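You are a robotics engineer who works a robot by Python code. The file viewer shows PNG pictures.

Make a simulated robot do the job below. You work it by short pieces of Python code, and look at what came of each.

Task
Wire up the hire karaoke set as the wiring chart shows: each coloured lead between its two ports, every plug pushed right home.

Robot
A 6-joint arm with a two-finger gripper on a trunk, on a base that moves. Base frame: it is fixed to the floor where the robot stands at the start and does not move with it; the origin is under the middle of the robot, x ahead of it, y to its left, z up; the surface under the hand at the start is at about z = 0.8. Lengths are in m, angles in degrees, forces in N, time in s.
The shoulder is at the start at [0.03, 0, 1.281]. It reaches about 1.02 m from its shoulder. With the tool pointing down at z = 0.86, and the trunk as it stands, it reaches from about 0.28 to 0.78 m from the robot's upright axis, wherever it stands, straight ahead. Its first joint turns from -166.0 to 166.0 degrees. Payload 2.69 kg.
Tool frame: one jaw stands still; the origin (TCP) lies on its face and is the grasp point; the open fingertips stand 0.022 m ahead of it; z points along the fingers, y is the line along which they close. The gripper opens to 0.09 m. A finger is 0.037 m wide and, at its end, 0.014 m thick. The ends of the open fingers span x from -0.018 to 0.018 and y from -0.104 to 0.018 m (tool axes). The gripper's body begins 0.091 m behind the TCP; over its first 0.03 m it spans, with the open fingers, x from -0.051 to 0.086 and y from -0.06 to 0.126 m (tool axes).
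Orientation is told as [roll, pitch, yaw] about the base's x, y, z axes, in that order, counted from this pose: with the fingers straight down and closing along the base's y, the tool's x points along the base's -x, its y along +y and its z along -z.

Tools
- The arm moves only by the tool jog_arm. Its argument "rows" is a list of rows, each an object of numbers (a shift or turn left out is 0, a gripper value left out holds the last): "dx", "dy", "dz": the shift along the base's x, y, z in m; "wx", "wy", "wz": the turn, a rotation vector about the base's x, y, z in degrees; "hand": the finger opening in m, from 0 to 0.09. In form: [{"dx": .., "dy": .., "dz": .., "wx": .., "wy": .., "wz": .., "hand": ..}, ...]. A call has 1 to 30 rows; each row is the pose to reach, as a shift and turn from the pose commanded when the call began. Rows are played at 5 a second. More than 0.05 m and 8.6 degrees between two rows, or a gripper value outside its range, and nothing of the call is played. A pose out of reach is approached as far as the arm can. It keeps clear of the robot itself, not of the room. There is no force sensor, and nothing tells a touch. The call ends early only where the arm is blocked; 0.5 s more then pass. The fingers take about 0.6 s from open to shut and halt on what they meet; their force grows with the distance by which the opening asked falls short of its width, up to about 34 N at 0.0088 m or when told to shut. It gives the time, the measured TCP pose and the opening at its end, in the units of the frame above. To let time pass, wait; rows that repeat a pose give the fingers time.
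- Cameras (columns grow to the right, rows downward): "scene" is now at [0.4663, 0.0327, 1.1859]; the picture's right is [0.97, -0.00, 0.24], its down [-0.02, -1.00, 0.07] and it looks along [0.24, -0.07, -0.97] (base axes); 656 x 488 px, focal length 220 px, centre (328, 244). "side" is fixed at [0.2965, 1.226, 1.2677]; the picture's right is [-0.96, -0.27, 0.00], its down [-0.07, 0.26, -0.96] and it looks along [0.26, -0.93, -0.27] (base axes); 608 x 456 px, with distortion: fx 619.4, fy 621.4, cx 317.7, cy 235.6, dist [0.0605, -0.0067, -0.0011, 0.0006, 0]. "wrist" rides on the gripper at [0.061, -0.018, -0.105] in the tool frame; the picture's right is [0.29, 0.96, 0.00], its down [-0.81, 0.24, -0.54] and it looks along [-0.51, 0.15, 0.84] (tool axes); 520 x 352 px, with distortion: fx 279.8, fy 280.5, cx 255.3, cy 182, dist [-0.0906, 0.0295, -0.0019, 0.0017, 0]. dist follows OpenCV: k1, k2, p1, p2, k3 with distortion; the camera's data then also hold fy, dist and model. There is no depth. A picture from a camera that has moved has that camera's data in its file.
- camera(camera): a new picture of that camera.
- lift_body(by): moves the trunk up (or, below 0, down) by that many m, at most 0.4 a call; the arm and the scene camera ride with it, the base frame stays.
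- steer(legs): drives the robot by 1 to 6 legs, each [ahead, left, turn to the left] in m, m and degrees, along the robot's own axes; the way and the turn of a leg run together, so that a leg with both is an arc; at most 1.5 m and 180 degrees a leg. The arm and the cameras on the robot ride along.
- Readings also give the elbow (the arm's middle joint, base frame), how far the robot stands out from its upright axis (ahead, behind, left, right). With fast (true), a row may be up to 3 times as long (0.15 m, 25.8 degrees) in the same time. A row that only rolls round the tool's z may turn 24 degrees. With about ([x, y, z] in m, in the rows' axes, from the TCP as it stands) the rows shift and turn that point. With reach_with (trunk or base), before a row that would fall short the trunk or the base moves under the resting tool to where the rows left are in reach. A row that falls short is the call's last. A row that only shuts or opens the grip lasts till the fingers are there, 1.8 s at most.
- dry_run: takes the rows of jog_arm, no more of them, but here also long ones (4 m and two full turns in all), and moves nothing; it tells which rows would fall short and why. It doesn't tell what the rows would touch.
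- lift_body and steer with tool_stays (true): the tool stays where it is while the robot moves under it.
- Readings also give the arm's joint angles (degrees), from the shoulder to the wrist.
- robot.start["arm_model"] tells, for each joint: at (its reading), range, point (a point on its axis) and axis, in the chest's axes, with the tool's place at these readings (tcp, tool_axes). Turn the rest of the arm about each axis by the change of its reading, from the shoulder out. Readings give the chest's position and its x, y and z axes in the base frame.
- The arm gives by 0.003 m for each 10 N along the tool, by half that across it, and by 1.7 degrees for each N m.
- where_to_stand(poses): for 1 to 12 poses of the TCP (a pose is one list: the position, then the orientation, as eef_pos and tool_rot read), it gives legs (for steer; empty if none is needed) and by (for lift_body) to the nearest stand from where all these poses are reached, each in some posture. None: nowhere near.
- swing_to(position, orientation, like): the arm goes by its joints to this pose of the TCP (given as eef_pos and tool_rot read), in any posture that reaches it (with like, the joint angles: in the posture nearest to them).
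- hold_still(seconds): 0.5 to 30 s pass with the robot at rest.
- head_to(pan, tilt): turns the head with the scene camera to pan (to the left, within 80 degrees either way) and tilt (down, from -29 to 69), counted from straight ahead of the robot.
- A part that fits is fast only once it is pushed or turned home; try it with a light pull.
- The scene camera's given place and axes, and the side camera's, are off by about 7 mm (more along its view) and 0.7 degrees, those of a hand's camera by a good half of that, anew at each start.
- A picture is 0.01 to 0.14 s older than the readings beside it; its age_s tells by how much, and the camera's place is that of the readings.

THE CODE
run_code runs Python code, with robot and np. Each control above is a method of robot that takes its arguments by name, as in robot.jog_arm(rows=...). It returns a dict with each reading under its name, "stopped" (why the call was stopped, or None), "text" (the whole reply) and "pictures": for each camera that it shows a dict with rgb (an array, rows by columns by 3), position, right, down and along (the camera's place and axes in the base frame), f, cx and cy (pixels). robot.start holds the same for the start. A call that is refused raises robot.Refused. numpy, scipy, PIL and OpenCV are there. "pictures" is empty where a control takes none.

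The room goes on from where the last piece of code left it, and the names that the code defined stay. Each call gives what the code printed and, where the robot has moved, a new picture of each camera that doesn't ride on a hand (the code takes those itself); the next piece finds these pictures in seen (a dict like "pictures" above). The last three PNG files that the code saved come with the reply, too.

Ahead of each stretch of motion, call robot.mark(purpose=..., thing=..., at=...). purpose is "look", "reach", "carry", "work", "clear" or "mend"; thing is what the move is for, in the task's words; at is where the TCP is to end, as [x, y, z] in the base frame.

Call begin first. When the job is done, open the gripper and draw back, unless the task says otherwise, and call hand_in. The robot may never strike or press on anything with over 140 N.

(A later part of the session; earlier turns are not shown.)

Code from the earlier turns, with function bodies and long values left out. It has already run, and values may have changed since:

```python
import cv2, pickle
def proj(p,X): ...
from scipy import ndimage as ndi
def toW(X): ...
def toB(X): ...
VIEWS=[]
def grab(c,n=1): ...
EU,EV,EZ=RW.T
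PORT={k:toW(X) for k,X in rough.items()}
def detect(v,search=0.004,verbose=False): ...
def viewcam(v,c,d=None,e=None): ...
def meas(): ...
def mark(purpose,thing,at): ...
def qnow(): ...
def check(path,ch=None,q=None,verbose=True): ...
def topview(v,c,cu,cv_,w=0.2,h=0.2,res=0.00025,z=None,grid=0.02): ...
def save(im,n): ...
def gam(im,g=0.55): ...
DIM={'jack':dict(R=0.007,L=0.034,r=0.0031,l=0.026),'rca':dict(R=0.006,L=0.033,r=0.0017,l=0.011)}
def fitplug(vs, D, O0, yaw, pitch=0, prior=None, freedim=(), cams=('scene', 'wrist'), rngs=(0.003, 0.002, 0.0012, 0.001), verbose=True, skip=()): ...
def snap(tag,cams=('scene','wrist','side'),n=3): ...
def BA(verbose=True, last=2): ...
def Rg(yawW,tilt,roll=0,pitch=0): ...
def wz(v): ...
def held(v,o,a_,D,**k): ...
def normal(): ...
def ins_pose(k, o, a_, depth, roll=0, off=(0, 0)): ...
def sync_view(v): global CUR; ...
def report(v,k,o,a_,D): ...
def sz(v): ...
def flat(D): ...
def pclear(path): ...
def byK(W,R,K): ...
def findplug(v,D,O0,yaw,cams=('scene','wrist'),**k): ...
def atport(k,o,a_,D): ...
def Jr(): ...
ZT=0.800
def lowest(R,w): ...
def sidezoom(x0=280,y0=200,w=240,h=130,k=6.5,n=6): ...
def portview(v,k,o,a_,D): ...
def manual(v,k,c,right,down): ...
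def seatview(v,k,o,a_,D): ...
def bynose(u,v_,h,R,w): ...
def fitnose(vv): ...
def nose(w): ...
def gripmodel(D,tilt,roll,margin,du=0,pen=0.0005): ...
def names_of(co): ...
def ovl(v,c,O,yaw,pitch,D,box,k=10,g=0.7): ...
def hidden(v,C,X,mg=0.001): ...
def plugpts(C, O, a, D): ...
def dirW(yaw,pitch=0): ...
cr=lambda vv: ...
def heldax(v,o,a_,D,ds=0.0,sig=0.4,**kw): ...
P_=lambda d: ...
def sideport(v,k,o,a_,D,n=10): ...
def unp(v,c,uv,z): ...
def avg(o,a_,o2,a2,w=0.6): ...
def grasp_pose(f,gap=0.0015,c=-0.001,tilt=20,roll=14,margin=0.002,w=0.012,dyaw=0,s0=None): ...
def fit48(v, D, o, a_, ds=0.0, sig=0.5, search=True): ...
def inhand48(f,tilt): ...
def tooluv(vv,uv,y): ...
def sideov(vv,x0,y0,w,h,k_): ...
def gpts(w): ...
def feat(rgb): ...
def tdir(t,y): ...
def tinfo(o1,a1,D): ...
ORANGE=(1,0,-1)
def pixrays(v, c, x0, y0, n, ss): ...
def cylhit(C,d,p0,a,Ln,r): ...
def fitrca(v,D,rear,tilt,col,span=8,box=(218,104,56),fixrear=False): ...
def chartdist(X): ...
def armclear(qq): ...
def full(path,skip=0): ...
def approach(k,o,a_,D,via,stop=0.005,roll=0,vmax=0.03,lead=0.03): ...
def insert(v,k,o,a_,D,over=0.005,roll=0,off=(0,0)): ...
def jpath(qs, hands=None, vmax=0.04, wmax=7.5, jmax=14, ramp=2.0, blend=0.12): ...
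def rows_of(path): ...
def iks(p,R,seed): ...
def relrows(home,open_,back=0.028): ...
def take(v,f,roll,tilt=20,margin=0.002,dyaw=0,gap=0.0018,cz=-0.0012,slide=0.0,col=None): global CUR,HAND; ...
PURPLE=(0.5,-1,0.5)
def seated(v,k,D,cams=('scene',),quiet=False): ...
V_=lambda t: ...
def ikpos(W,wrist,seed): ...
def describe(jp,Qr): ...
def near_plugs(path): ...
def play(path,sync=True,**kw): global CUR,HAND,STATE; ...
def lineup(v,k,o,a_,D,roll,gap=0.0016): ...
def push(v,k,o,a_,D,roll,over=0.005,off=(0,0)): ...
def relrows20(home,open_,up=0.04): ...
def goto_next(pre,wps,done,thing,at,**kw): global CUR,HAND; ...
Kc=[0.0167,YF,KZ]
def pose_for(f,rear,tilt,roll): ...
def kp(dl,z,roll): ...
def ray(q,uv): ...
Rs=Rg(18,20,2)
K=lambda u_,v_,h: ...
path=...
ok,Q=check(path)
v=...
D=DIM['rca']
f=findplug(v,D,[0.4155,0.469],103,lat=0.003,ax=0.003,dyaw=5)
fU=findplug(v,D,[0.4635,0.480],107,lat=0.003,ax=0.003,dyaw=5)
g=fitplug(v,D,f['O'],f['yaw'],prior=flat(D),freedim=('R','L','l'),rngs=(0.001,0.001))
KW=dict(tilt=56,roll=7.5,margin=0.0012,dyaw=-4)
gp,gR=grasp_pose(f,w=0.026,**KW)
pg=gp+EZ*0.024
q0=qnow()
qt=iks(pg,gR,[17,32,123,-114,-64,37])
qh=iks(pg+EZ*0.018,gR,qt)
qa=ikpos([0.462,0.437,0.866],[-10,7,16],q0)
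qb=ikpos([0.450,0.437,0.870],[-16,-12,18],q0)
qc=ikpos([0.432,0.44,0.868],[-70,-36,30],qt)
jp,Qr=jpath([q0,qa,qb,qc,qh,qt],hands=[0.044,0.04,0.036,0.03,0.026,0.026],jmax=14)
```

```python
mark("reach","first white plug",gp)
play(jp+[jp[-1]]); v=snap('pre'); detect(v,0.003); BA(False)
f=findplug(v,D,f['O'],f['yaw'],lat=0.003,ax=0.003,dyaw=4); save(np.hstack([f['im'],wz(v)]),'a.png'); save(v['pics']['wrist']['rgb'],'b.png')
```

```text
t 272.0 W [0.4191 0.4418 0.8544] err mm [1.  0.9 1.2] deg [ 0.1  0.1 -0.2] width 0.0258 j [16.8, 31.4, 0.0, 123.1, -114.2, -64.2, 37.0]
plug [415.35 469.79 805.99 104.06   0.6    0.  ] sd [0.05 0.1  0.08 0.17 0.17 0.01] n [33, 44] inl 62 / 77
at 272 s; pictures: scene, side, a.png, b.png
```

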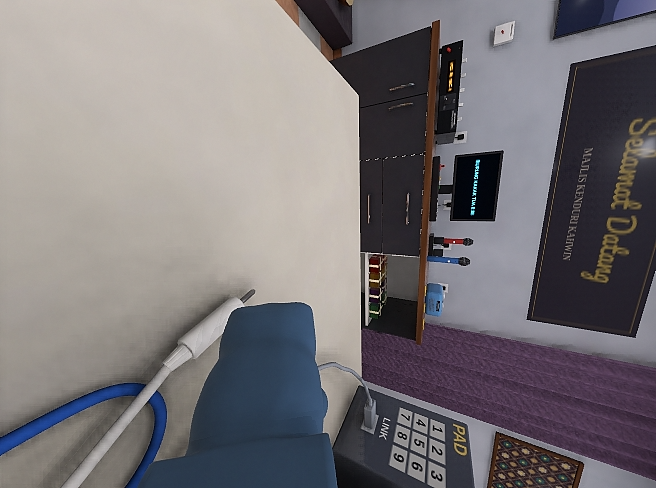

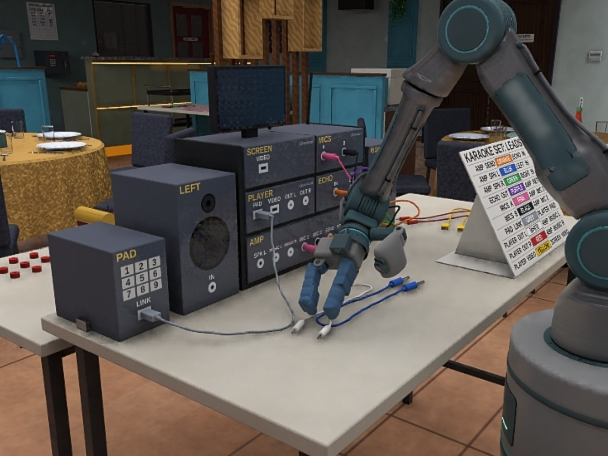

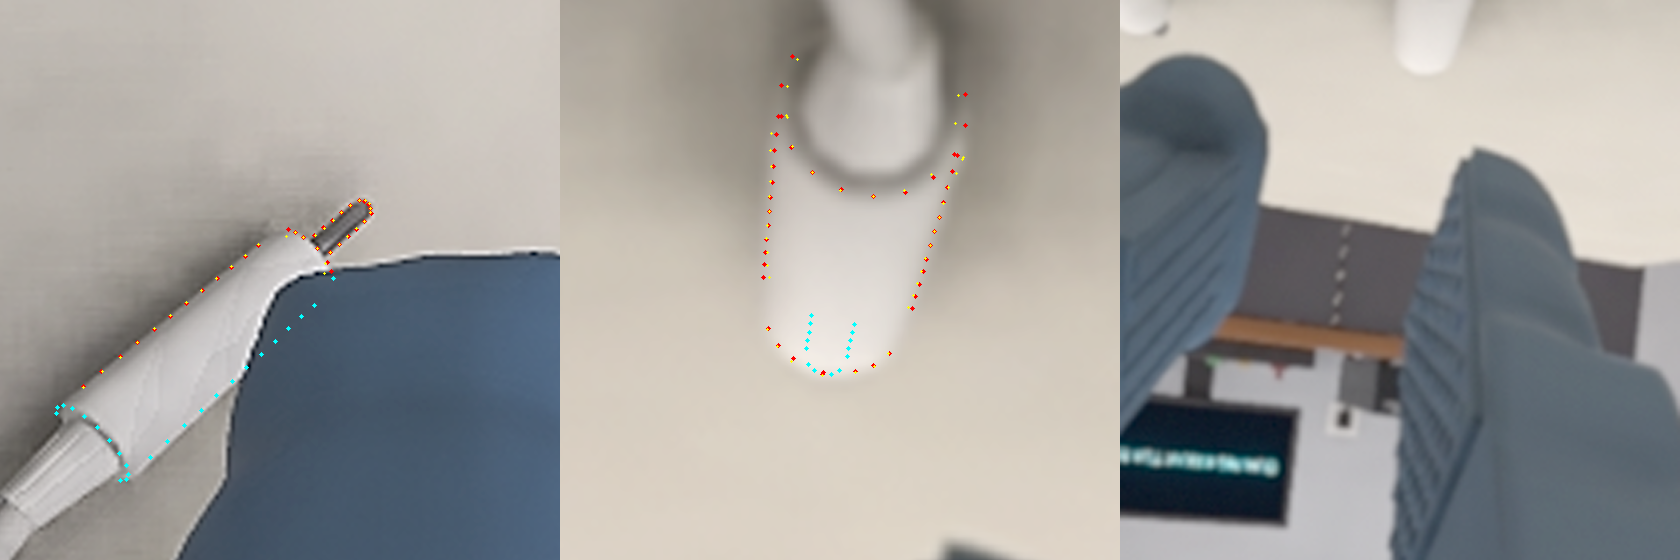

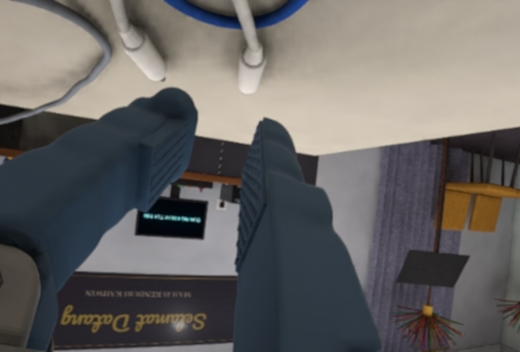

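```python
WHITE=(1/3,1/3,1/3)
v,_,o,a_=take(v,f,7.5,tilt=56,margin=0.0012,dyaw=-4,col=WHITE); CUR=list(meas())
```

```text
clear of panel, chart (mm) [152 217] at rows [0 0] of 3
t 272.9 W [0.418  0.4411 0.8305] err mm [0.1 0.1 0.6] deg [-0.5 -0.2  0.4] width 0.017 j [16.6, 34.3, 0.0, 123.1, -113.3, -62.6, 34.0]
t 274.3 W [0.4171 0.4411 0.826 ] err mm [-1.5 -0.1  1.4] deg [ 0.2 -0.  -0.4] width 0.0087 j [16.9, 35.2, 0.0, 123.2, -112.4, -62.6, 32.9]
  rear by the earlier look [17.6 -7.3  7.9]
   o [-4.2 -0.4 30.9] tilt 46.1 yaw 6.9 tip [-13.5   1.3  40.6] rear [17.8 -4.2  8. ]
   rms 44.4 of 46.5
at 274 s; pictures: scene, side, a.png
```

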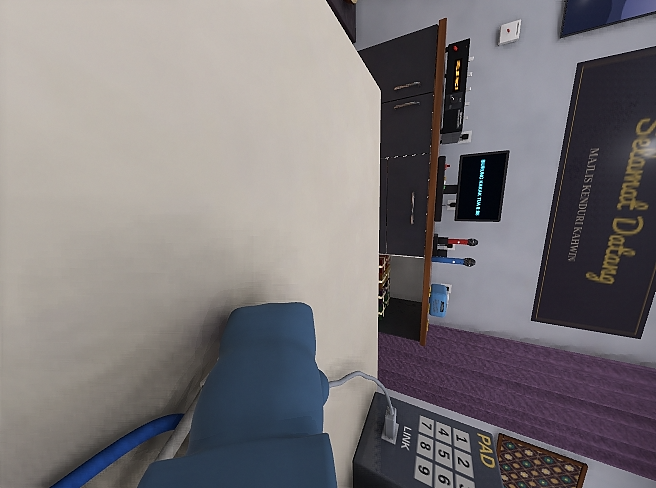

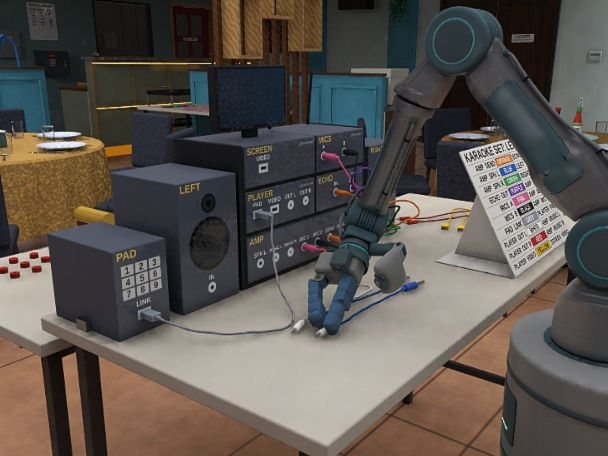

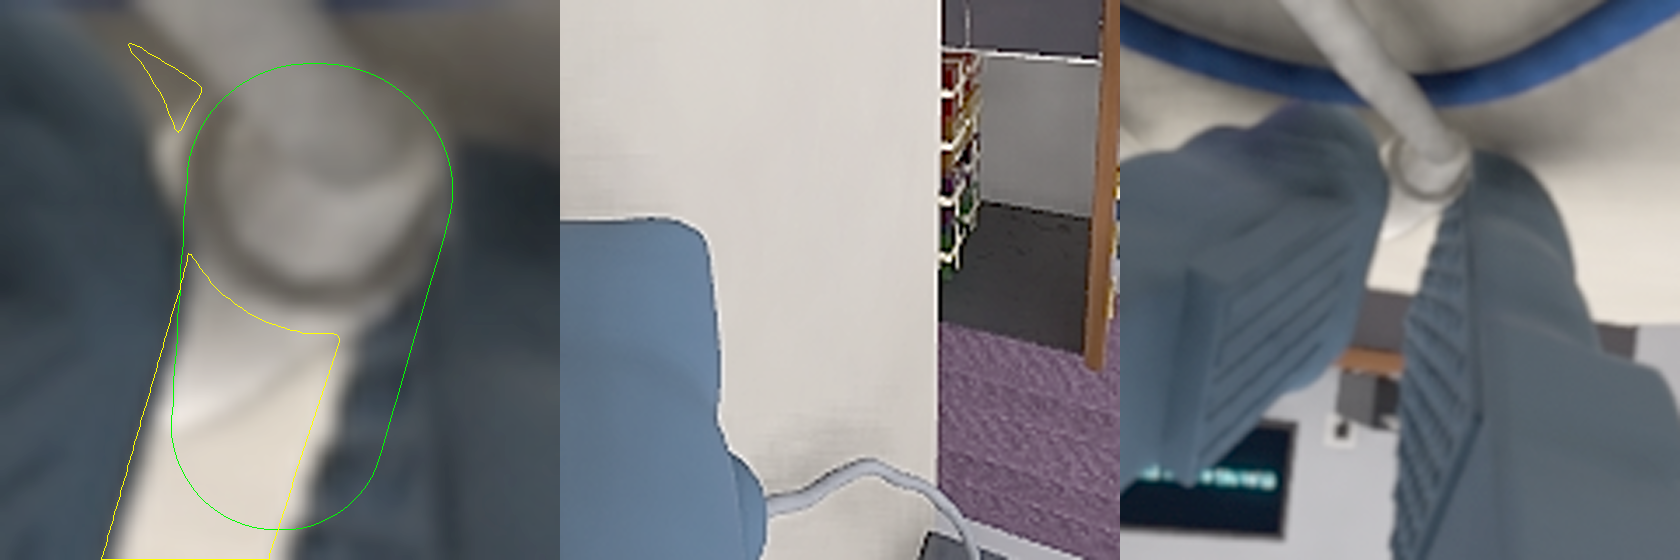

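```python
rear=np.array([0.0178,-0.0044,0.0080]); res=[]
for y0 in(-3,-8,-13):
    a_=tdir(56,y0); o=rear+a_*D['L']
    f2,o2,a2=held(v,o,a_,D,rngs=(0.0012,0.001,0.0008),cams=('wrist','side')); res.append(f2['im'])
save(np.vstack(res[:2]),'a.png')
vs=[x for x in VIEWS if x.get('tag') in('closed',) and 0.007<x['width']<0.0095]
ims=[gam(cv2.resize(x['pics']['wrist']['rgb'][104:160,218:274],(400,400),interpolation=cv2.INTER_CUBIC),0.8) for x in vs]; print([x['width'] for x in vs]); save(np.hstack(ims[-5:]),'b.png')
```

```text
plug [416.97 472.07 807.89  96.09   1.14   0.  ] sd [0.14 0.39 0.11 0.28 0.32 0.01] n [27, 43] inl 59 / 70
 in tool [-2.8 -6.8 35. ] tilt 54.6 yaw -3.6 tip [-10.6  -7.6  46. ] rear [15.7 -4.7  9. ]
plug [419.3  469.03 806.13  93.59  -0.05   0.  ] sd [0.16 0.41 0.11 0.34 0.29 0.01] n [25, 40] inl 51 / 65
 in tool [ 0.4 -8.7 33. ] tilt 55.5 yaw -6.2 tip [ -7.2 -10.2  44.1] rear [18.4 -5.3  6.8]
plug [419.36 468.84 806.13  93.36  -0.11   0.  ] sd [0.17 0.41 0.11 0.35 0.29 0.01] n [26, 40] inl 51 / 66
 in tool [ 0.5 -8.8 32.9] tilt 55.5 yaw -6.5 tip [ -7.1 -10.3  43.9] rear [18.5 -5.2  6.7]
[0.0079, 0.0087, 0.009, 0.0084, 0.0087]
at 274 s; pictures: a.png, b.png
```

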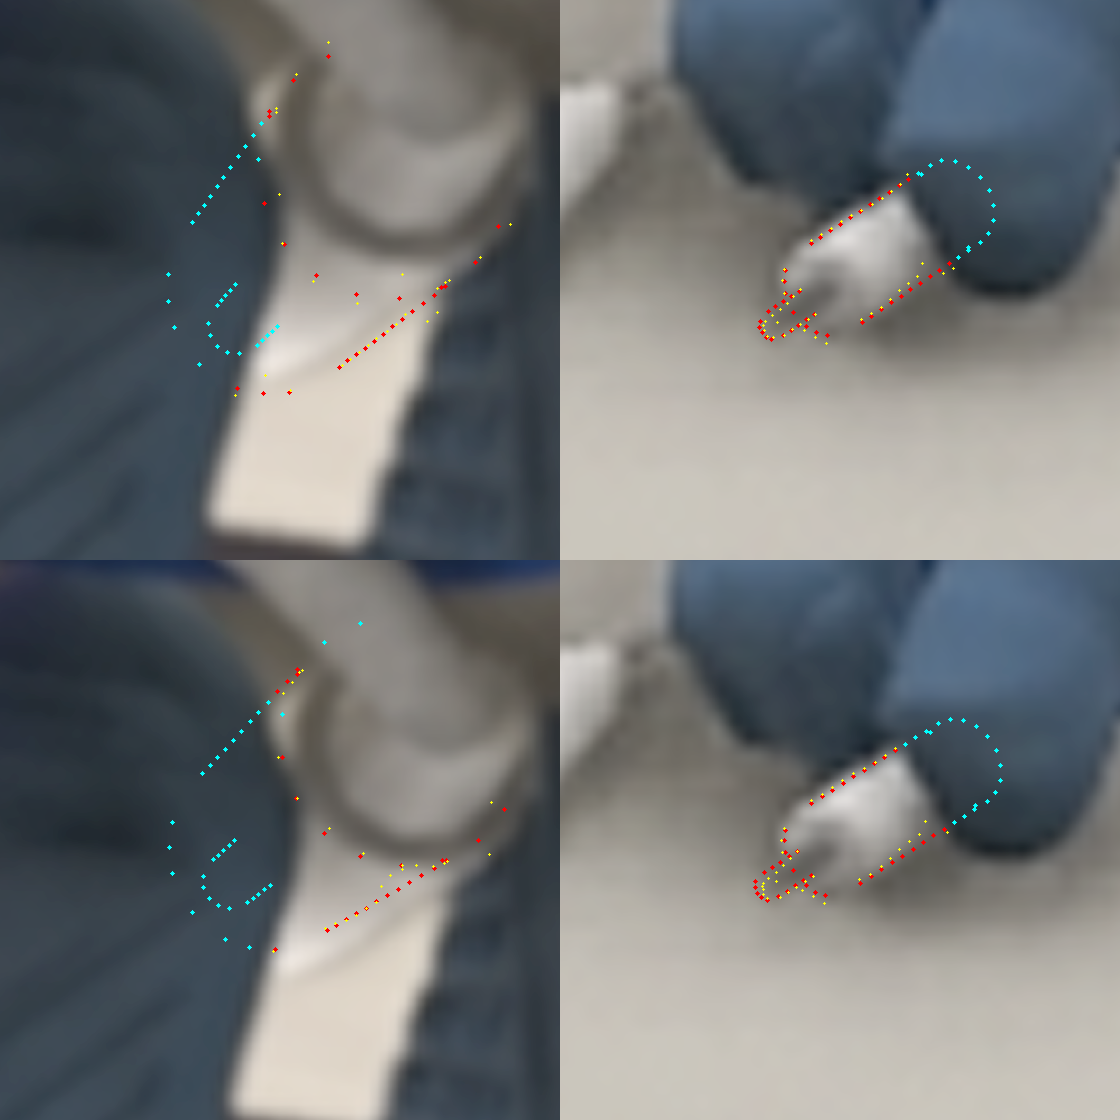

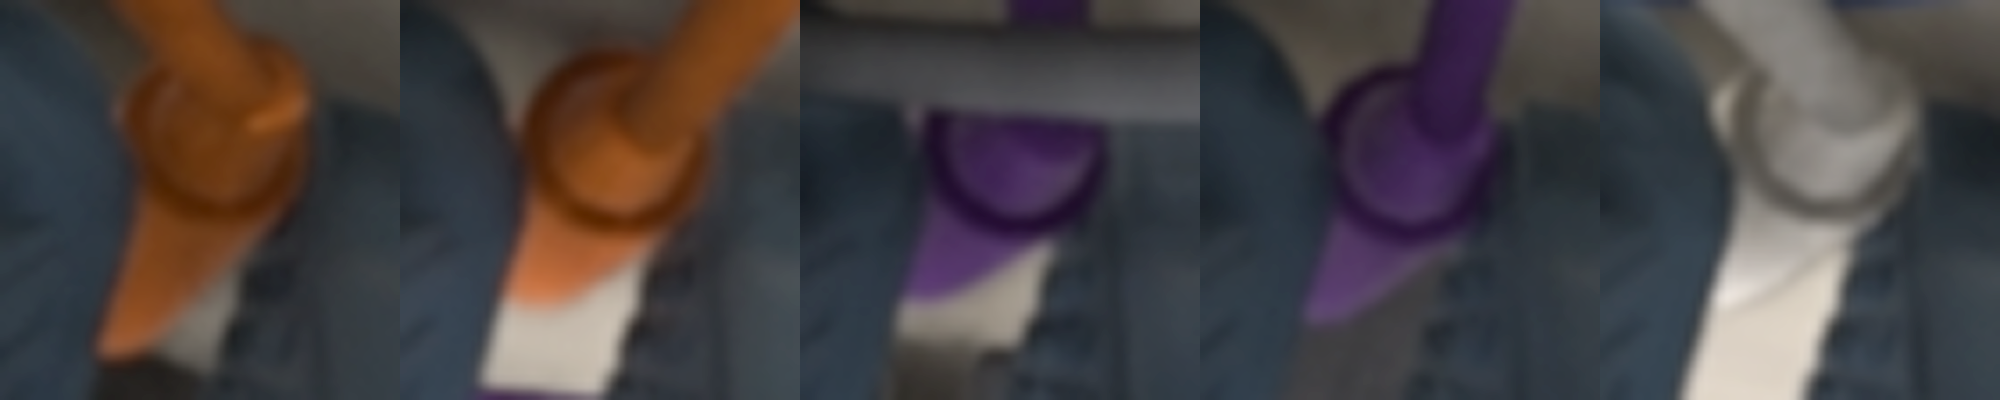

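```python
rear=np.array([0.0178,-0.0047,0.0080]); a_=tdir(55,-5); o=rear+a_*D['L']; k='MUSL'
pp,pR=ins_pose(k,o,a_,D['l']+0.006,0)
via=[(CUR[0]+EZ*0.03-EV*0.004,CUR[1]),(toB([0.445,0.385,0.895]),Rg(58,56,4)),(toB([0.525,0.31,0.888]),Rg(12,55,0))]
path,ok=approach(k,o,a_,D,via,stop=0.006,roll=0); near_plugs(path)
if ok:
    mark("carry","first white plug to AMP MUSIC L",pp)
    play(path); v=atport(k,o,a_,D); imf,o2,a2=fitrca(v,D,rear,55,WHITE); report(v,k,o2,a2,D)
    save(np.hstack([imf,sz(v),wz(v)]),'a.png'); save(sidezoom(200,190,220,160,6,n=6),'b.png'); save(sideport(v,k,o2,a2,D),'c.png')
```

```text
BAD rows 22 err 0.0000 min [  11.   14.  123. -113.  -63.   -3.] max [ 22.  35. 146.   6. -30.  36.] step [ 2.  3.  4. 14.  3.  6.]
  clear of panel, chart (mm) [ 21 177] at rows [20  5] of 22
  arm clear of chart, cabinets [186 156] at [6 1]
  plugs {'PPAD': 38}
at 274 s; pictures: none, as the robot has not moved
```

```python
via=[(CUR[0]+EZ*0.03-EV*0.004+EU*0.004,CUR[1]),(toB([0.475,0.378,0.895]),Rg(60,55,4)),(toB([0.555,0.308,0.885]),Rg(14,55,0))]
path,ok=approach(k,o,a_,D,via,stop=0.006,roll=0); near_plugs(path)
if ok:
    mark("carry","first white plug to AMP MUSIC L",pp)
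    play(path); v=atport(k,o,a_,D); imf,o2,a2=fitrca(v,D,rear,55,WHITE); report(v,k,o2,a2,D)
    save(np.hstack([imf,sz(v),wz(v)]),'a.png'); save(sidezoom(200,190,220,160,6,n=6),'b.png'); save(sideport(v,k,o2,a2,D),'c.png')
```

```text
OK rows 21 err 0.0000 min [  13.   17.  123. -113.  -64.   -3.] max [ 23.  35. 141.   6. -30.  37.] step [ 2.  3.  4. 14.  3.  7.]
  clear of panel, chart (mm) [ 21 170] at rows [19  6] of 21
  arm clear of chart, cabinets [179 155] at [7 1]
  plugs {'PPAD': 38}
t 278.6 W [0.6294 0.2933 0.8658] err mm [ 1.3  1.1 -1. ] deg [ 0.3 -0.2  0.2] width 0.0081 j [13.2, 26.9, 0.0, 128.8, 4.2, -31.0, -1.8]
  rings [('scene', 'SPKL'), ('scene', 'MUSL'), ('scene', 'PVID'), ('scene', 'OUTL'), ('wrist', 'MUSR'), ('wrist', 'PVID'), ('wrist', 'OUTL'), ('wrist', 'LIN')]
  tip-port mm u -5.4 v 0.9 z -2.4 | shoulder gap 18.9 | yaw 0.3 pitch 0.1
   o [-5.3 -7.3 30.2] tilt 45.1 yaw -4.5 tip [-14.8  -8.4  39.7] rear [17.2 -4.8  7.6]
   rms 18.5 of 26.4
  tip-port mm u -6.0 v 1.0 z 6.1 | shoulder gap 19.5 | yaw 0.6 pitch 10.0
at 279 s; pictures: scene, side, a.png, b.png, c.png
```

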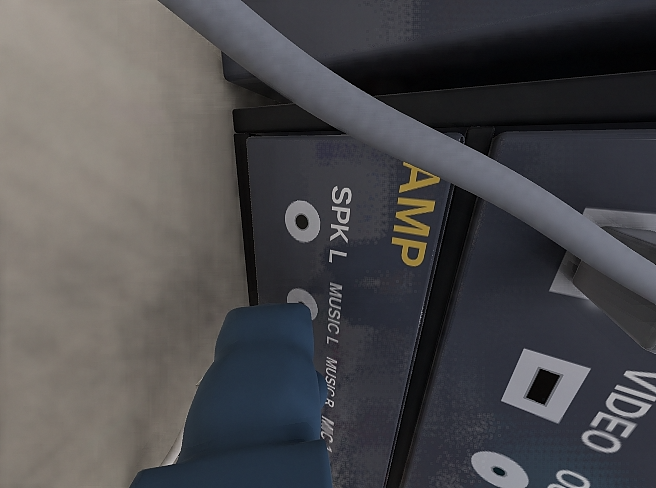

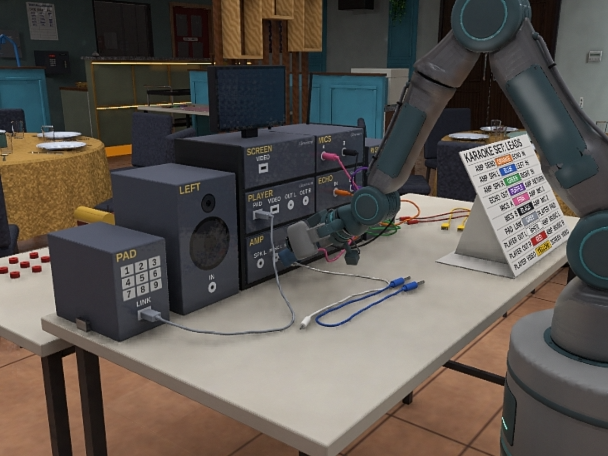

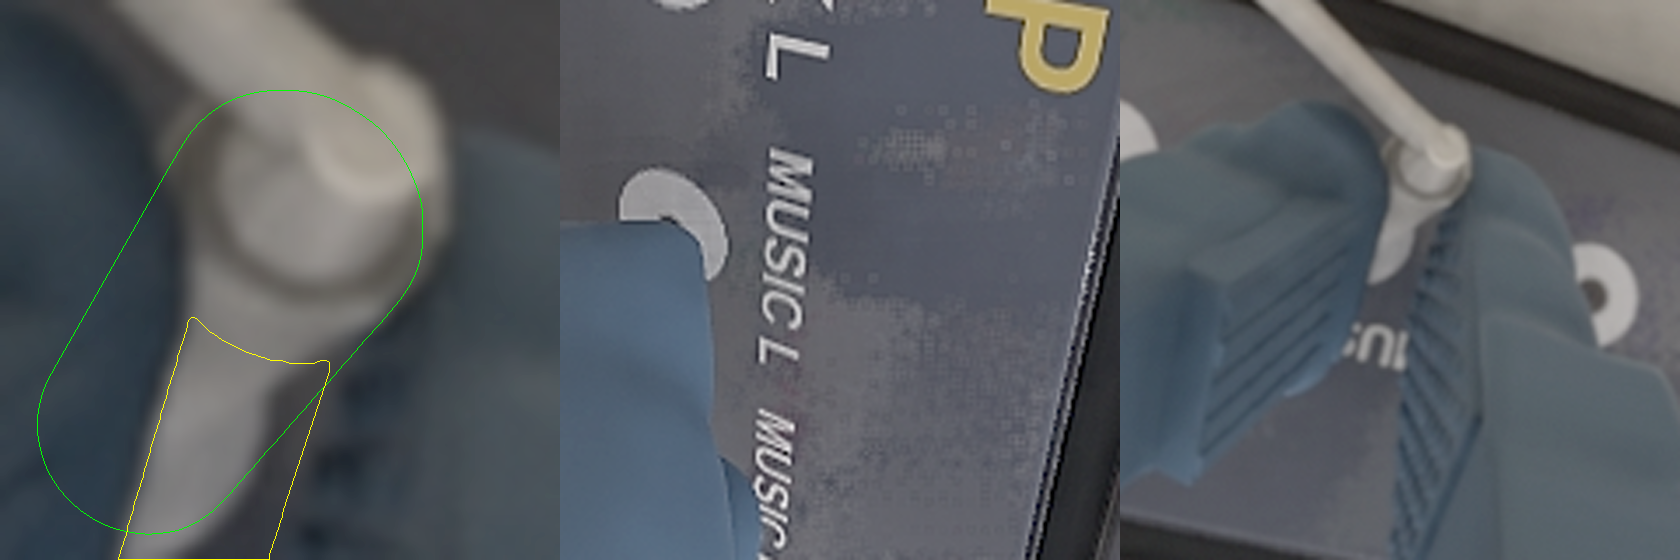

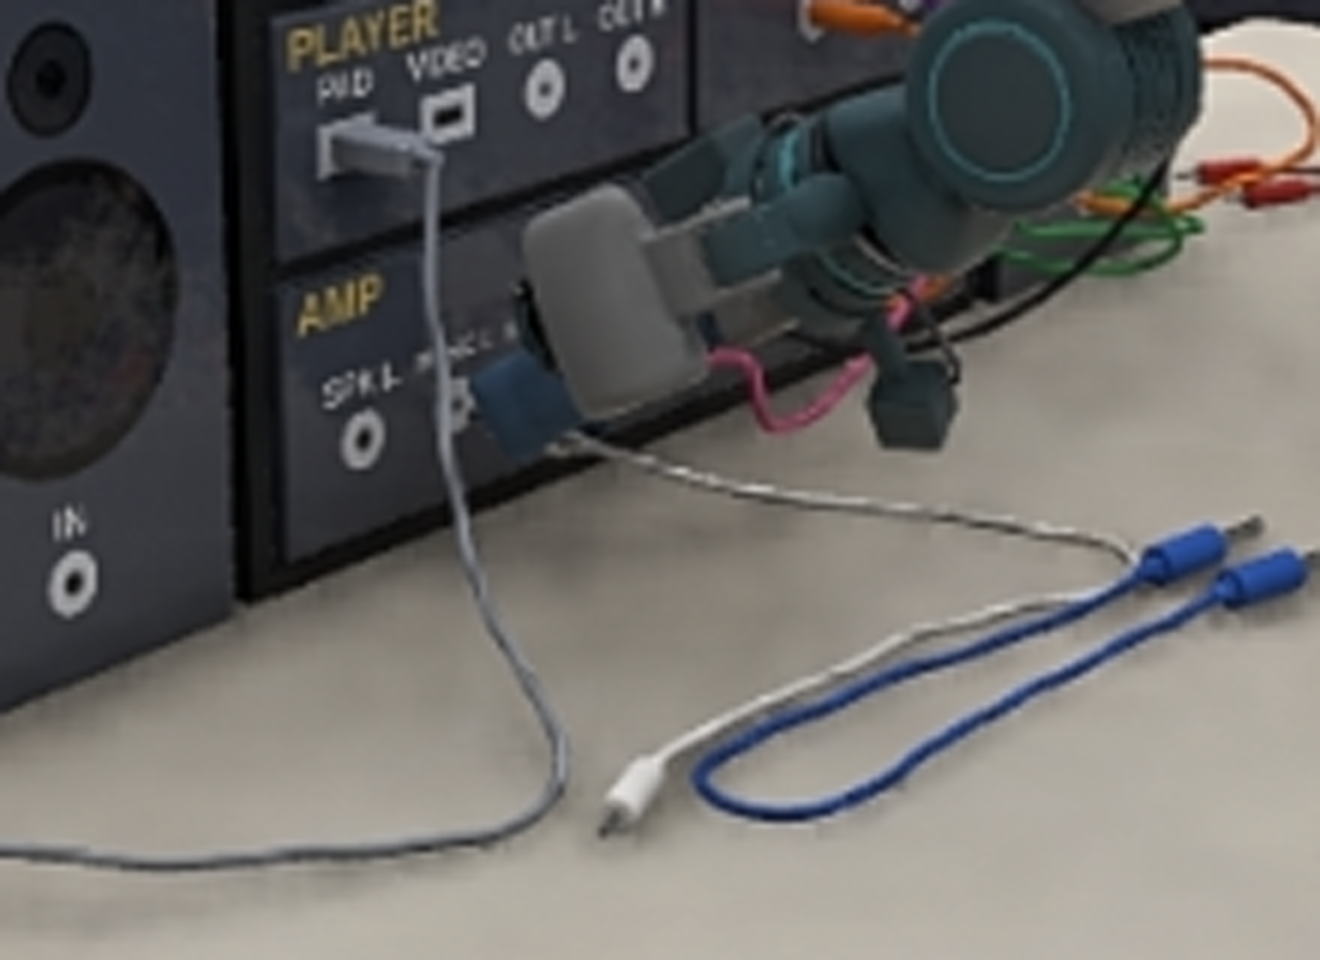

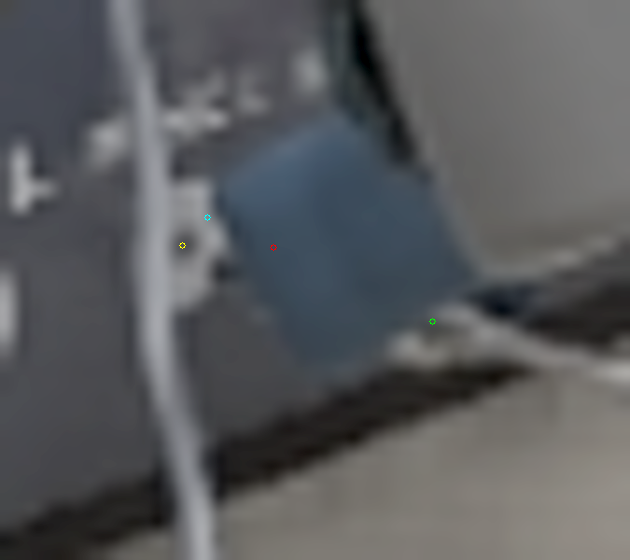

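```python
big=grab('wrist',40)['rgb'].astype(np.float32); print(big.dtype,big.shape)
frames=[np.array(robot.camera(camera='wrist')['pictures']['wrist']['rgb'],np.float32) for _ in range(40)]; big=np.mean(frames,0)
x0,y0,n=218,108,60; kk=14
crop=cv2.resize(big[y0:y0+n,x0:x0+n],None,fx=kk,fy=kk,interpolation=cv2.INTER_CUBIC)
lum=crop.mean(2); warm=crop[...,0]-crop[...,2]
A=np.clip((crop-95)*3.5,0,255).astype(np.uint8); B=np.repeat(np.clip(128+warm*9-40,0,255).astype(np.uint8)[...,None],3,2)
qw=viewcam(v,'wrist'); th=np.linspace(0,2*np.pi,90)
ring=np.array([proj(qw,toB(PORT[k]+[0,0.011*np.cos(t),0.011*np.sin(t)]))[0] for t in th])
for im in(A,B):
    for p_ in ring: cv2.circle(im,tuple(np.round((p_-[x0,y0]+0.5)*kk-0.5).astype(int)),1,(255,255,0),-1)
save(np.hstack([A,B]),'a.png')
```

```text
float32 (352, 520, 3)
at 279 s; pictures: a.png
```

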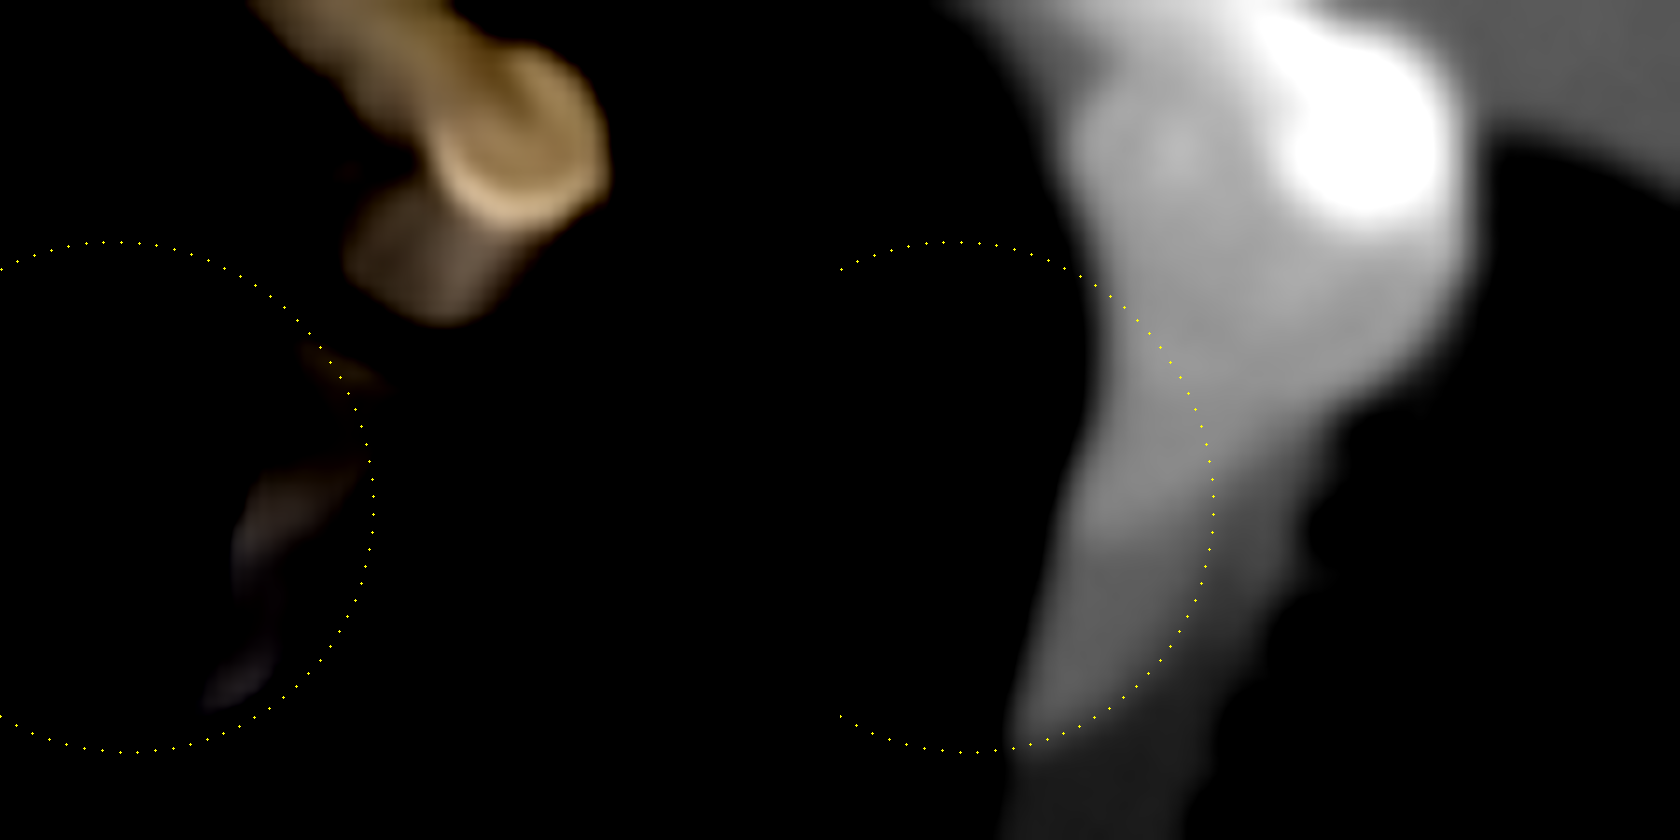

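```python
def rimfit(v,img,rear,a,r0=0.00515):
    qq=viewcam(v,'wrist'); C=(qq['position']-v['pos'])@v['R']; I=img.sum(2).astype(np.float32); I=np.log(I+5)
    e1=np.array([0,1.,0]); e1-=(e1@a)*a; e1/=np.linalg.norm(e1); e2=np.cross(a,e1); e2*=np.sign(-e2[0])
    th=np.radians(np.linspace(15,190,40)); U=np.outer(np.cos(th),e1)+np.outer(np.sin(th),e2)
    def smp(c,r): uv=proj(qq,v['pos']+(c+U*r)@v['R'].T); return ndi.map_coordinates(I,[uv[:,1],uv[:,0]],order=3)
    def cost(x): c=rear+e1*x[0]*1e-3+e2*x[1]*1e-3; return np.mean(smp(c,r0)-0.5*smp(c,r0-0.0009)-0.5*smp(c,r0+0.0009))
    _,x=min((cost((i,j)),(i,j)) for i in np.arange(-2,2.1,.4) for j in np.arange(-2,2.1,.4))
    from scipy.optimize import minimize
    s=minimize(cost,x,method='Nelder-Mead',options=dict(xatol=0.01,initial_simplex=np.array(x)+[[0,0],[.2,0],[0,.2]])); return rear+e1*s.x[0]*1e-3+e2*s.x[1]*1e-3,s.fun
for tg,col in(('atSEND',ORANGE),('atEIN',ORANGE),('atRET',PURPLE),('atEOUT',PURPLE)):
    for x in [x for x in VIEWS if x.get('tag')==tg][-1:]:
        _,o1,a1=fitrca(x,D,rear,55,col); r1=o1-a1*D['L']
        print(tg,x['width'],[((rimfit(x,x['pics']['wrist']['rgb'],r1,a1,r0)[0]-r1)*1e3).round(2) for r0 in(0.0049,0.00515)])
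for r0 in(0.0047,0.0049,0.00515,0.0054): r_,c_=rimfit(v,big,rear,tdir(55,-5),r0); print(r0,(r_*1e3).round(2),c_)
vc=[x for x in VIEWS if x.get('tag')=='closed'][-1]; print('closed',(rimfit(vc,vc['pics']['wrist']['rgb'],rear,tdir(55,-5))[0]*1e3).round(2))
```

```text
o [-3.8 -6.7 31.5] tilt 46.8 yaw -5.0 tip [-13.   -7.9  41.3] rear [18.1 -4.   8.2]
   rms 4.8 of 28.9
atSEND 0.0069 [array([ 0.12, -0.31,  0.07]), array([ 0.32, -0.25,  0.27])]
   o [-0.8 -5.7 34. ] tilt 54.0 yaw -0.8 tip [-8.7 -5.9 44.9] rear [18.  -5.3  8.1]
   rms 10.3 of 48.3
atEIN 0.0087 [array([-0.75,  0.27, -0.54]), array([-0.51,  0.33, -0.36])]
   o [-0.6 -7.  34.1] tilt 56.0 yaw -4.4 tip [-8.1 -8.1 45.3] rear [17.3 -4.6  7.6]
   rms 3.6 of 10.1
atRET 0.009 [array([ 0.07, -0.15,  0.03]), array([ 0.3, -0.1,  0.2])]
   o [-2.3 -7.4 32.8] tilt 52.6 yaw -5.9 tip [-10.4  -8.8  43.5] rear [17.1 -4.1  7.6]
   rms 3.8 of 14.7
atEOUT 0.0084 [array([-0.45, -0.79, -0.45]), array([-0.23, -0.68, -0.27])]
0.0047 [18.42 -4.46  8.46] -0.26483044028282166
0.0049 [18.62 -4.45  8.6 ] -0.2606266140937805
0.00515 [18.86 -4.42  8.77] -0.23430399596691132
0.0054 [19.09 -4.42  8.93] -0.18570350110530853
closed [18.2  -4.44  8.31]
at 279 s; pictures: none, as the robot has not moved
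```

```python
def fitrca2(v,D,rear,tilt,col,k=None,img=None,span=10,box=(218,104,56),sig=1.3,rim=True):
    x0,y0,n=box; ss=3; C,d=pixrays(v,'wrist',x0,y0,n,ss); N=n*ss; src=v['pics']['wrist']['rgb'].astype(np.float32) if img is None else img
    img=cv2.resize(src[y0:y0+n,x0:x0+n].astype(np.float32),(N,N),interpolation=cv2.INTER_CUBIC)
    if rim: rear=rimfit(v,src,rear,tdir(tilt,-4),0.0048)[0]
    yn,zn=nose(v['width']); xs=np.linspace(-0.0128,0.0128,27); S=np.c_[xs,np.full(27,yn),np.full(27,zn)]-C
    dn=np.sqrt(np.maximum((S*S).sum(1)[None]-(d@S.T)**2,0)).min(1); tz=(0.021-C[2])/d[:,2]; yf=C[1]+d[:,1]*tz
    rimm=np.isfinite(cylhit(C,d,rear-tdir(tilt,-3)*0.009,tdir(tilt,-3),0.0092,D['R']+0.0006))
    rc=(rear-C)/np.linalg.norm(rear-C); ahead=(d-rc)@tdir(tilt,-3)>0
    valid=((dn>0.0097+0.0012)&(yf<-0.0001)&~rimm&ahead).reshape(N,N)
    G_=lambda M:ndi.gaussian_filter(M.reshape(N,N).astype(np.float32),sig*ss)
    ring=np.zeros(N*N,bool)
    if k:
        Pt=(toB(PORT[k])-v['pos'])@v['R']; nt=normal()@v['R']; X=C+d*(((Pt-C)@nt)/(d@nt))[:,None]; rr=np.linalg.norm(X-Pt,axis=1); ring=rr<0.0107; valid&=(rr<0.015).reshape(N,N)|np.isfinite(cylhit(C,d,rear,tdir(tilt,-3),D['L'],D['R']+0.003)).reshape(N,N)
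    I=img@np.array(col,np.float32); edge=np.exp(-(dn.reshape(N,N)-0.0109)/0.0005)[valid]
    def mask(t,y): return np.isfinite(cylhit(C,d,rear,tdir(t,y),D['L'],D['R']))
    def cost(t,y):
        m=mask(t,y); A=np.c_[G_(m)[valid],G_(~m&~ring)[valid],G_(~m&ring)[valid]+1e-9,edge]; z=I[valid]; co=np.linalg.lstsq(A,z,rcond=1e-6)[0]; return np.mean((A@co-z)**2) if co[0]>co[1] else 1e9
    G=[(cost(t,y),t,y) for t in np.arange(tilt-span,tilt+span+.1,2.) for y in np.arange(-13,6,2.)]; _,t,y=min(G)
    for st in(0.7,0.25):
        G=[(cost(t+i*st,y+j*st),t+i*st,y+j*st) for i in range(-2,3) for j in range(-2,3)]; cst,t,y=min(G)
    a1=tdir(t,y); o1=rear+a1*D['L']; tinfo(o1,a1,D); print('   rms %.2f of %.1f'%(np.sqrt(cst),I[valid].std()),'| valley',[round(float(np.sqrt(min(cost(t+i,y+j) for j in np.arange(-5,5.1,.5)))),2) for i in(-3,-1.5,1.5,3)])
    In=cv2.resize(I,(560,560),interpolation=cv2.INTER_CUBIC); lo,hi=np.percentile(I[valid],[1,99]); im=np.ascontiguousarray(np.repeat(np.clip((In-lo)/(hi-lo)*170+40,0,255).astype(np.uint8)[...,None],3,2))
    im2=np.ascontiguousarray(gam(cv2.resize(img,(560,560),interpolation=cv2.INTER_CUBIC).clip(0,255).astype(np.uint8),0.7))
    for M,colr in((G_(mask(t,y)),(0,255,0)),(ndi.gaussian_filter(valid.astype(np.float32),1),(255,255,0))):
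        cs,_=cv2.findContours((cv2.resize(M,(560,560))>0.5).astype(np.uint8),cv2.RETR_LIST,cv2.CHAIN_APPROX_NONE); cv2.drawContours(im,cs,-1,colr,1); cv2.drawContours(im2,cs,-1,colr,1)
    return np.hstack([im,im2]),o1,a1
imf,o2,a2=fitrca2(v,D,rear,53,(1,0,-1),k,img=big,sig=1.5); report(v,k,o2,a2,D)
imf3,o3,a3=fitrca2(v,D,rear,53,(1,0,-0.7),k,img=big,sig=1.3); report(v,k,o3,a3,D)
save(np.vstack([imf,imf3]),'a.png')
for tg,col in(('atSEND',ORANGE),('atEIN',ORANGE),('atRET',PURPLE),('atEOUT',PURPLE)):
    for x in [x for x in VIEWS if x.get('tag')==tg][-1:]: print(tg); fitrca2(x,D,rear,53,col,tg[2:],sig=1.5)
```

```text
o [-0.1 -5.6 34.6] tilt 54.5 yaw -1.9 tip [-7.9 -6.  45.6] rear [18.5 -4.5  8.5]
   rms 1.38 of 3.6 | valley [1.49, 1.42, 1.41, 1.51]
  tip-port mm u -5.4 v 3.5 z -2.9 | shoulder gap 18.9 | yaw 3.3 pitch 0.7
   o [-1.6 -7.7 33.2] tilt 50.9 yaw -5.8 tip [-10.1  -9.1  43.7] rear [18.5 -4.5  8.5]
   rms 2.26 of 10.1 | valley [2.29, 2.27, 2.27, 2.31]
  tip-port mm u -5.4 v 0.5 z -0.1 | shoulder gap 18.9 | yaw -0.6 pitch 4.2
atSEND
   o [-3.8 -6.8 31.5] tilt 46.4 yaw -4.5 tip [-13.1  -7.8  41.2] rear [18.2 -4.2  8.4]
   rms 2.33 of 29.4 | valley [4.22, 3.05, 3.7, 6.3]
atEIN
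   o [-0.8 -6.2 34. ] tilt 56.0 yaw -2.0 tip [-8.3 -6.7 45.1] rear [17.1 -5.1  7.5]
   rms 4.95 of 46.5 | valley [12.02, 8.17, 9.64, 16.58]
atRET
   o [-0.8 -7.6 33.9] tilt 55.7 yaw -5.1 tip [-8.3 -8.8 45. ] rear [17.2 -4.8  7.5]
   rms 2.29 of 10.4 | valley [2.7, 2.48, 2.67, 3.67]
atEOUT
   o [-2.5 -7.8 32.6] tilt 53.2 yaw -5.2 tip [-10.5  -9.   43.4] rear [16.6 -4.9  7.1]
   rms 2.10 of 14.8 | valley [2.82, 2.4, 2.9, 4.52]
at 279 s; pictures: a.png
```

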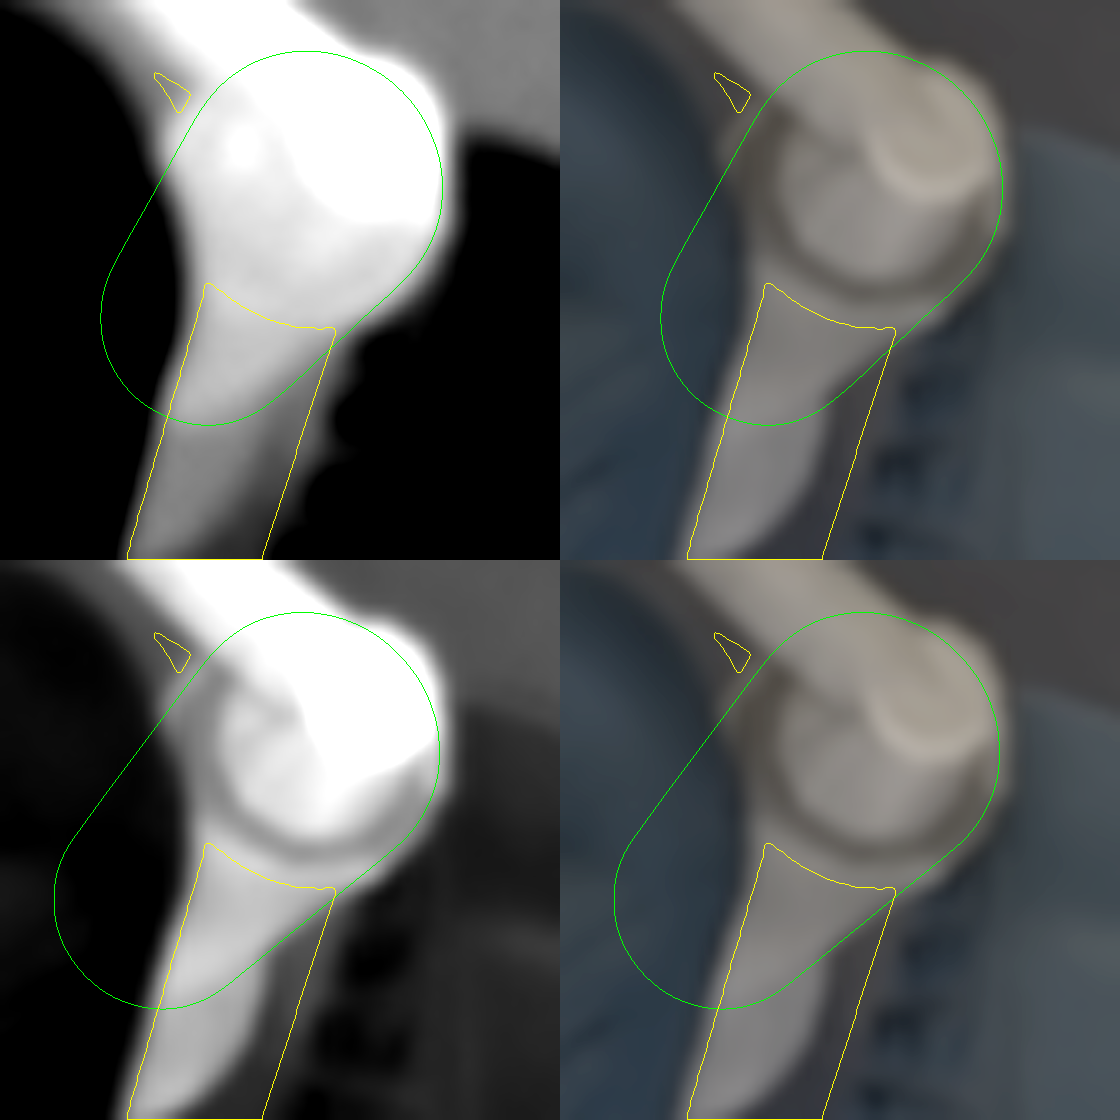

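```python
rear=np.array([0.0184,-0.0045,0.0084]); a_=tdir(51.8,-4.8); o=rear+a_*D['L']; report(v,k,o,a_,D)
mark("work","first white plug into AMP MUSIC L",ins_pose(k,o,a_,0)[0])
v,d=lineup(v,k,o,a_,D,0,gap=0.0025)
def wavg(n=30): return np.mean([np.array(robot.camera(camera='wrist')['pictures']['wrist']['rgb'],np.float32) for _ in range(n)],0)
big=wavg(); imf,o2,a2=fitrca2(v,D,rear,52,(1,0,-0.7),k,img=big,sig=1.3); report(v,k,o2,a2,D)
crop=cv2.resize(big[104:160,218:274],(560,560),interpolation=cv2.INTER_CUBIC); lum=crop.mean(2); m_=np.median(lum[400:440,190:230])
save(np.hstack([imf,np.repeat(np.clip((lum-m_)*9+128,0,255).astype(np.uint8)[...,None],3,2)]),'a.png'); save(sideport(v,k,o,a_,D),'b.png')
```

```text
tip-port mm u -5.5 v 1.2 z -0.6 | shoulder gap 19.0 | yaw 0.5 pitch 3.3
t 279.5 W [0.6322 0.2932 0.8682] err mm [-0.6  1.1  0.8] deg [-0.1  0.1 -0.4] width 0.0081 j [12.9, 25.9, 0.0, 126.4, 7.4, -24.2, -4.4]
  tip-port mm u -2.3 v -0.1 z 1.0 | shoulder gap 15.8 | yaw -0.3 pitch -0.1
   o [-0.8 -6.3 33.9] tilt 54.0 yaw -2.7 tip [-8.7 -7.  44.8] rear [18.  -4.8  8.1]
   rms 2.28 of 9.2 | valley [2.43, 2.33, 2.38, 2.57]
  tip-port mm u -2.3 v 1.2 z -0.2 | shoulder gap 15.8 | yaw 1.7 pitch -2.3
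at 279 s; pictures: scene, side, a.png, b.png
```

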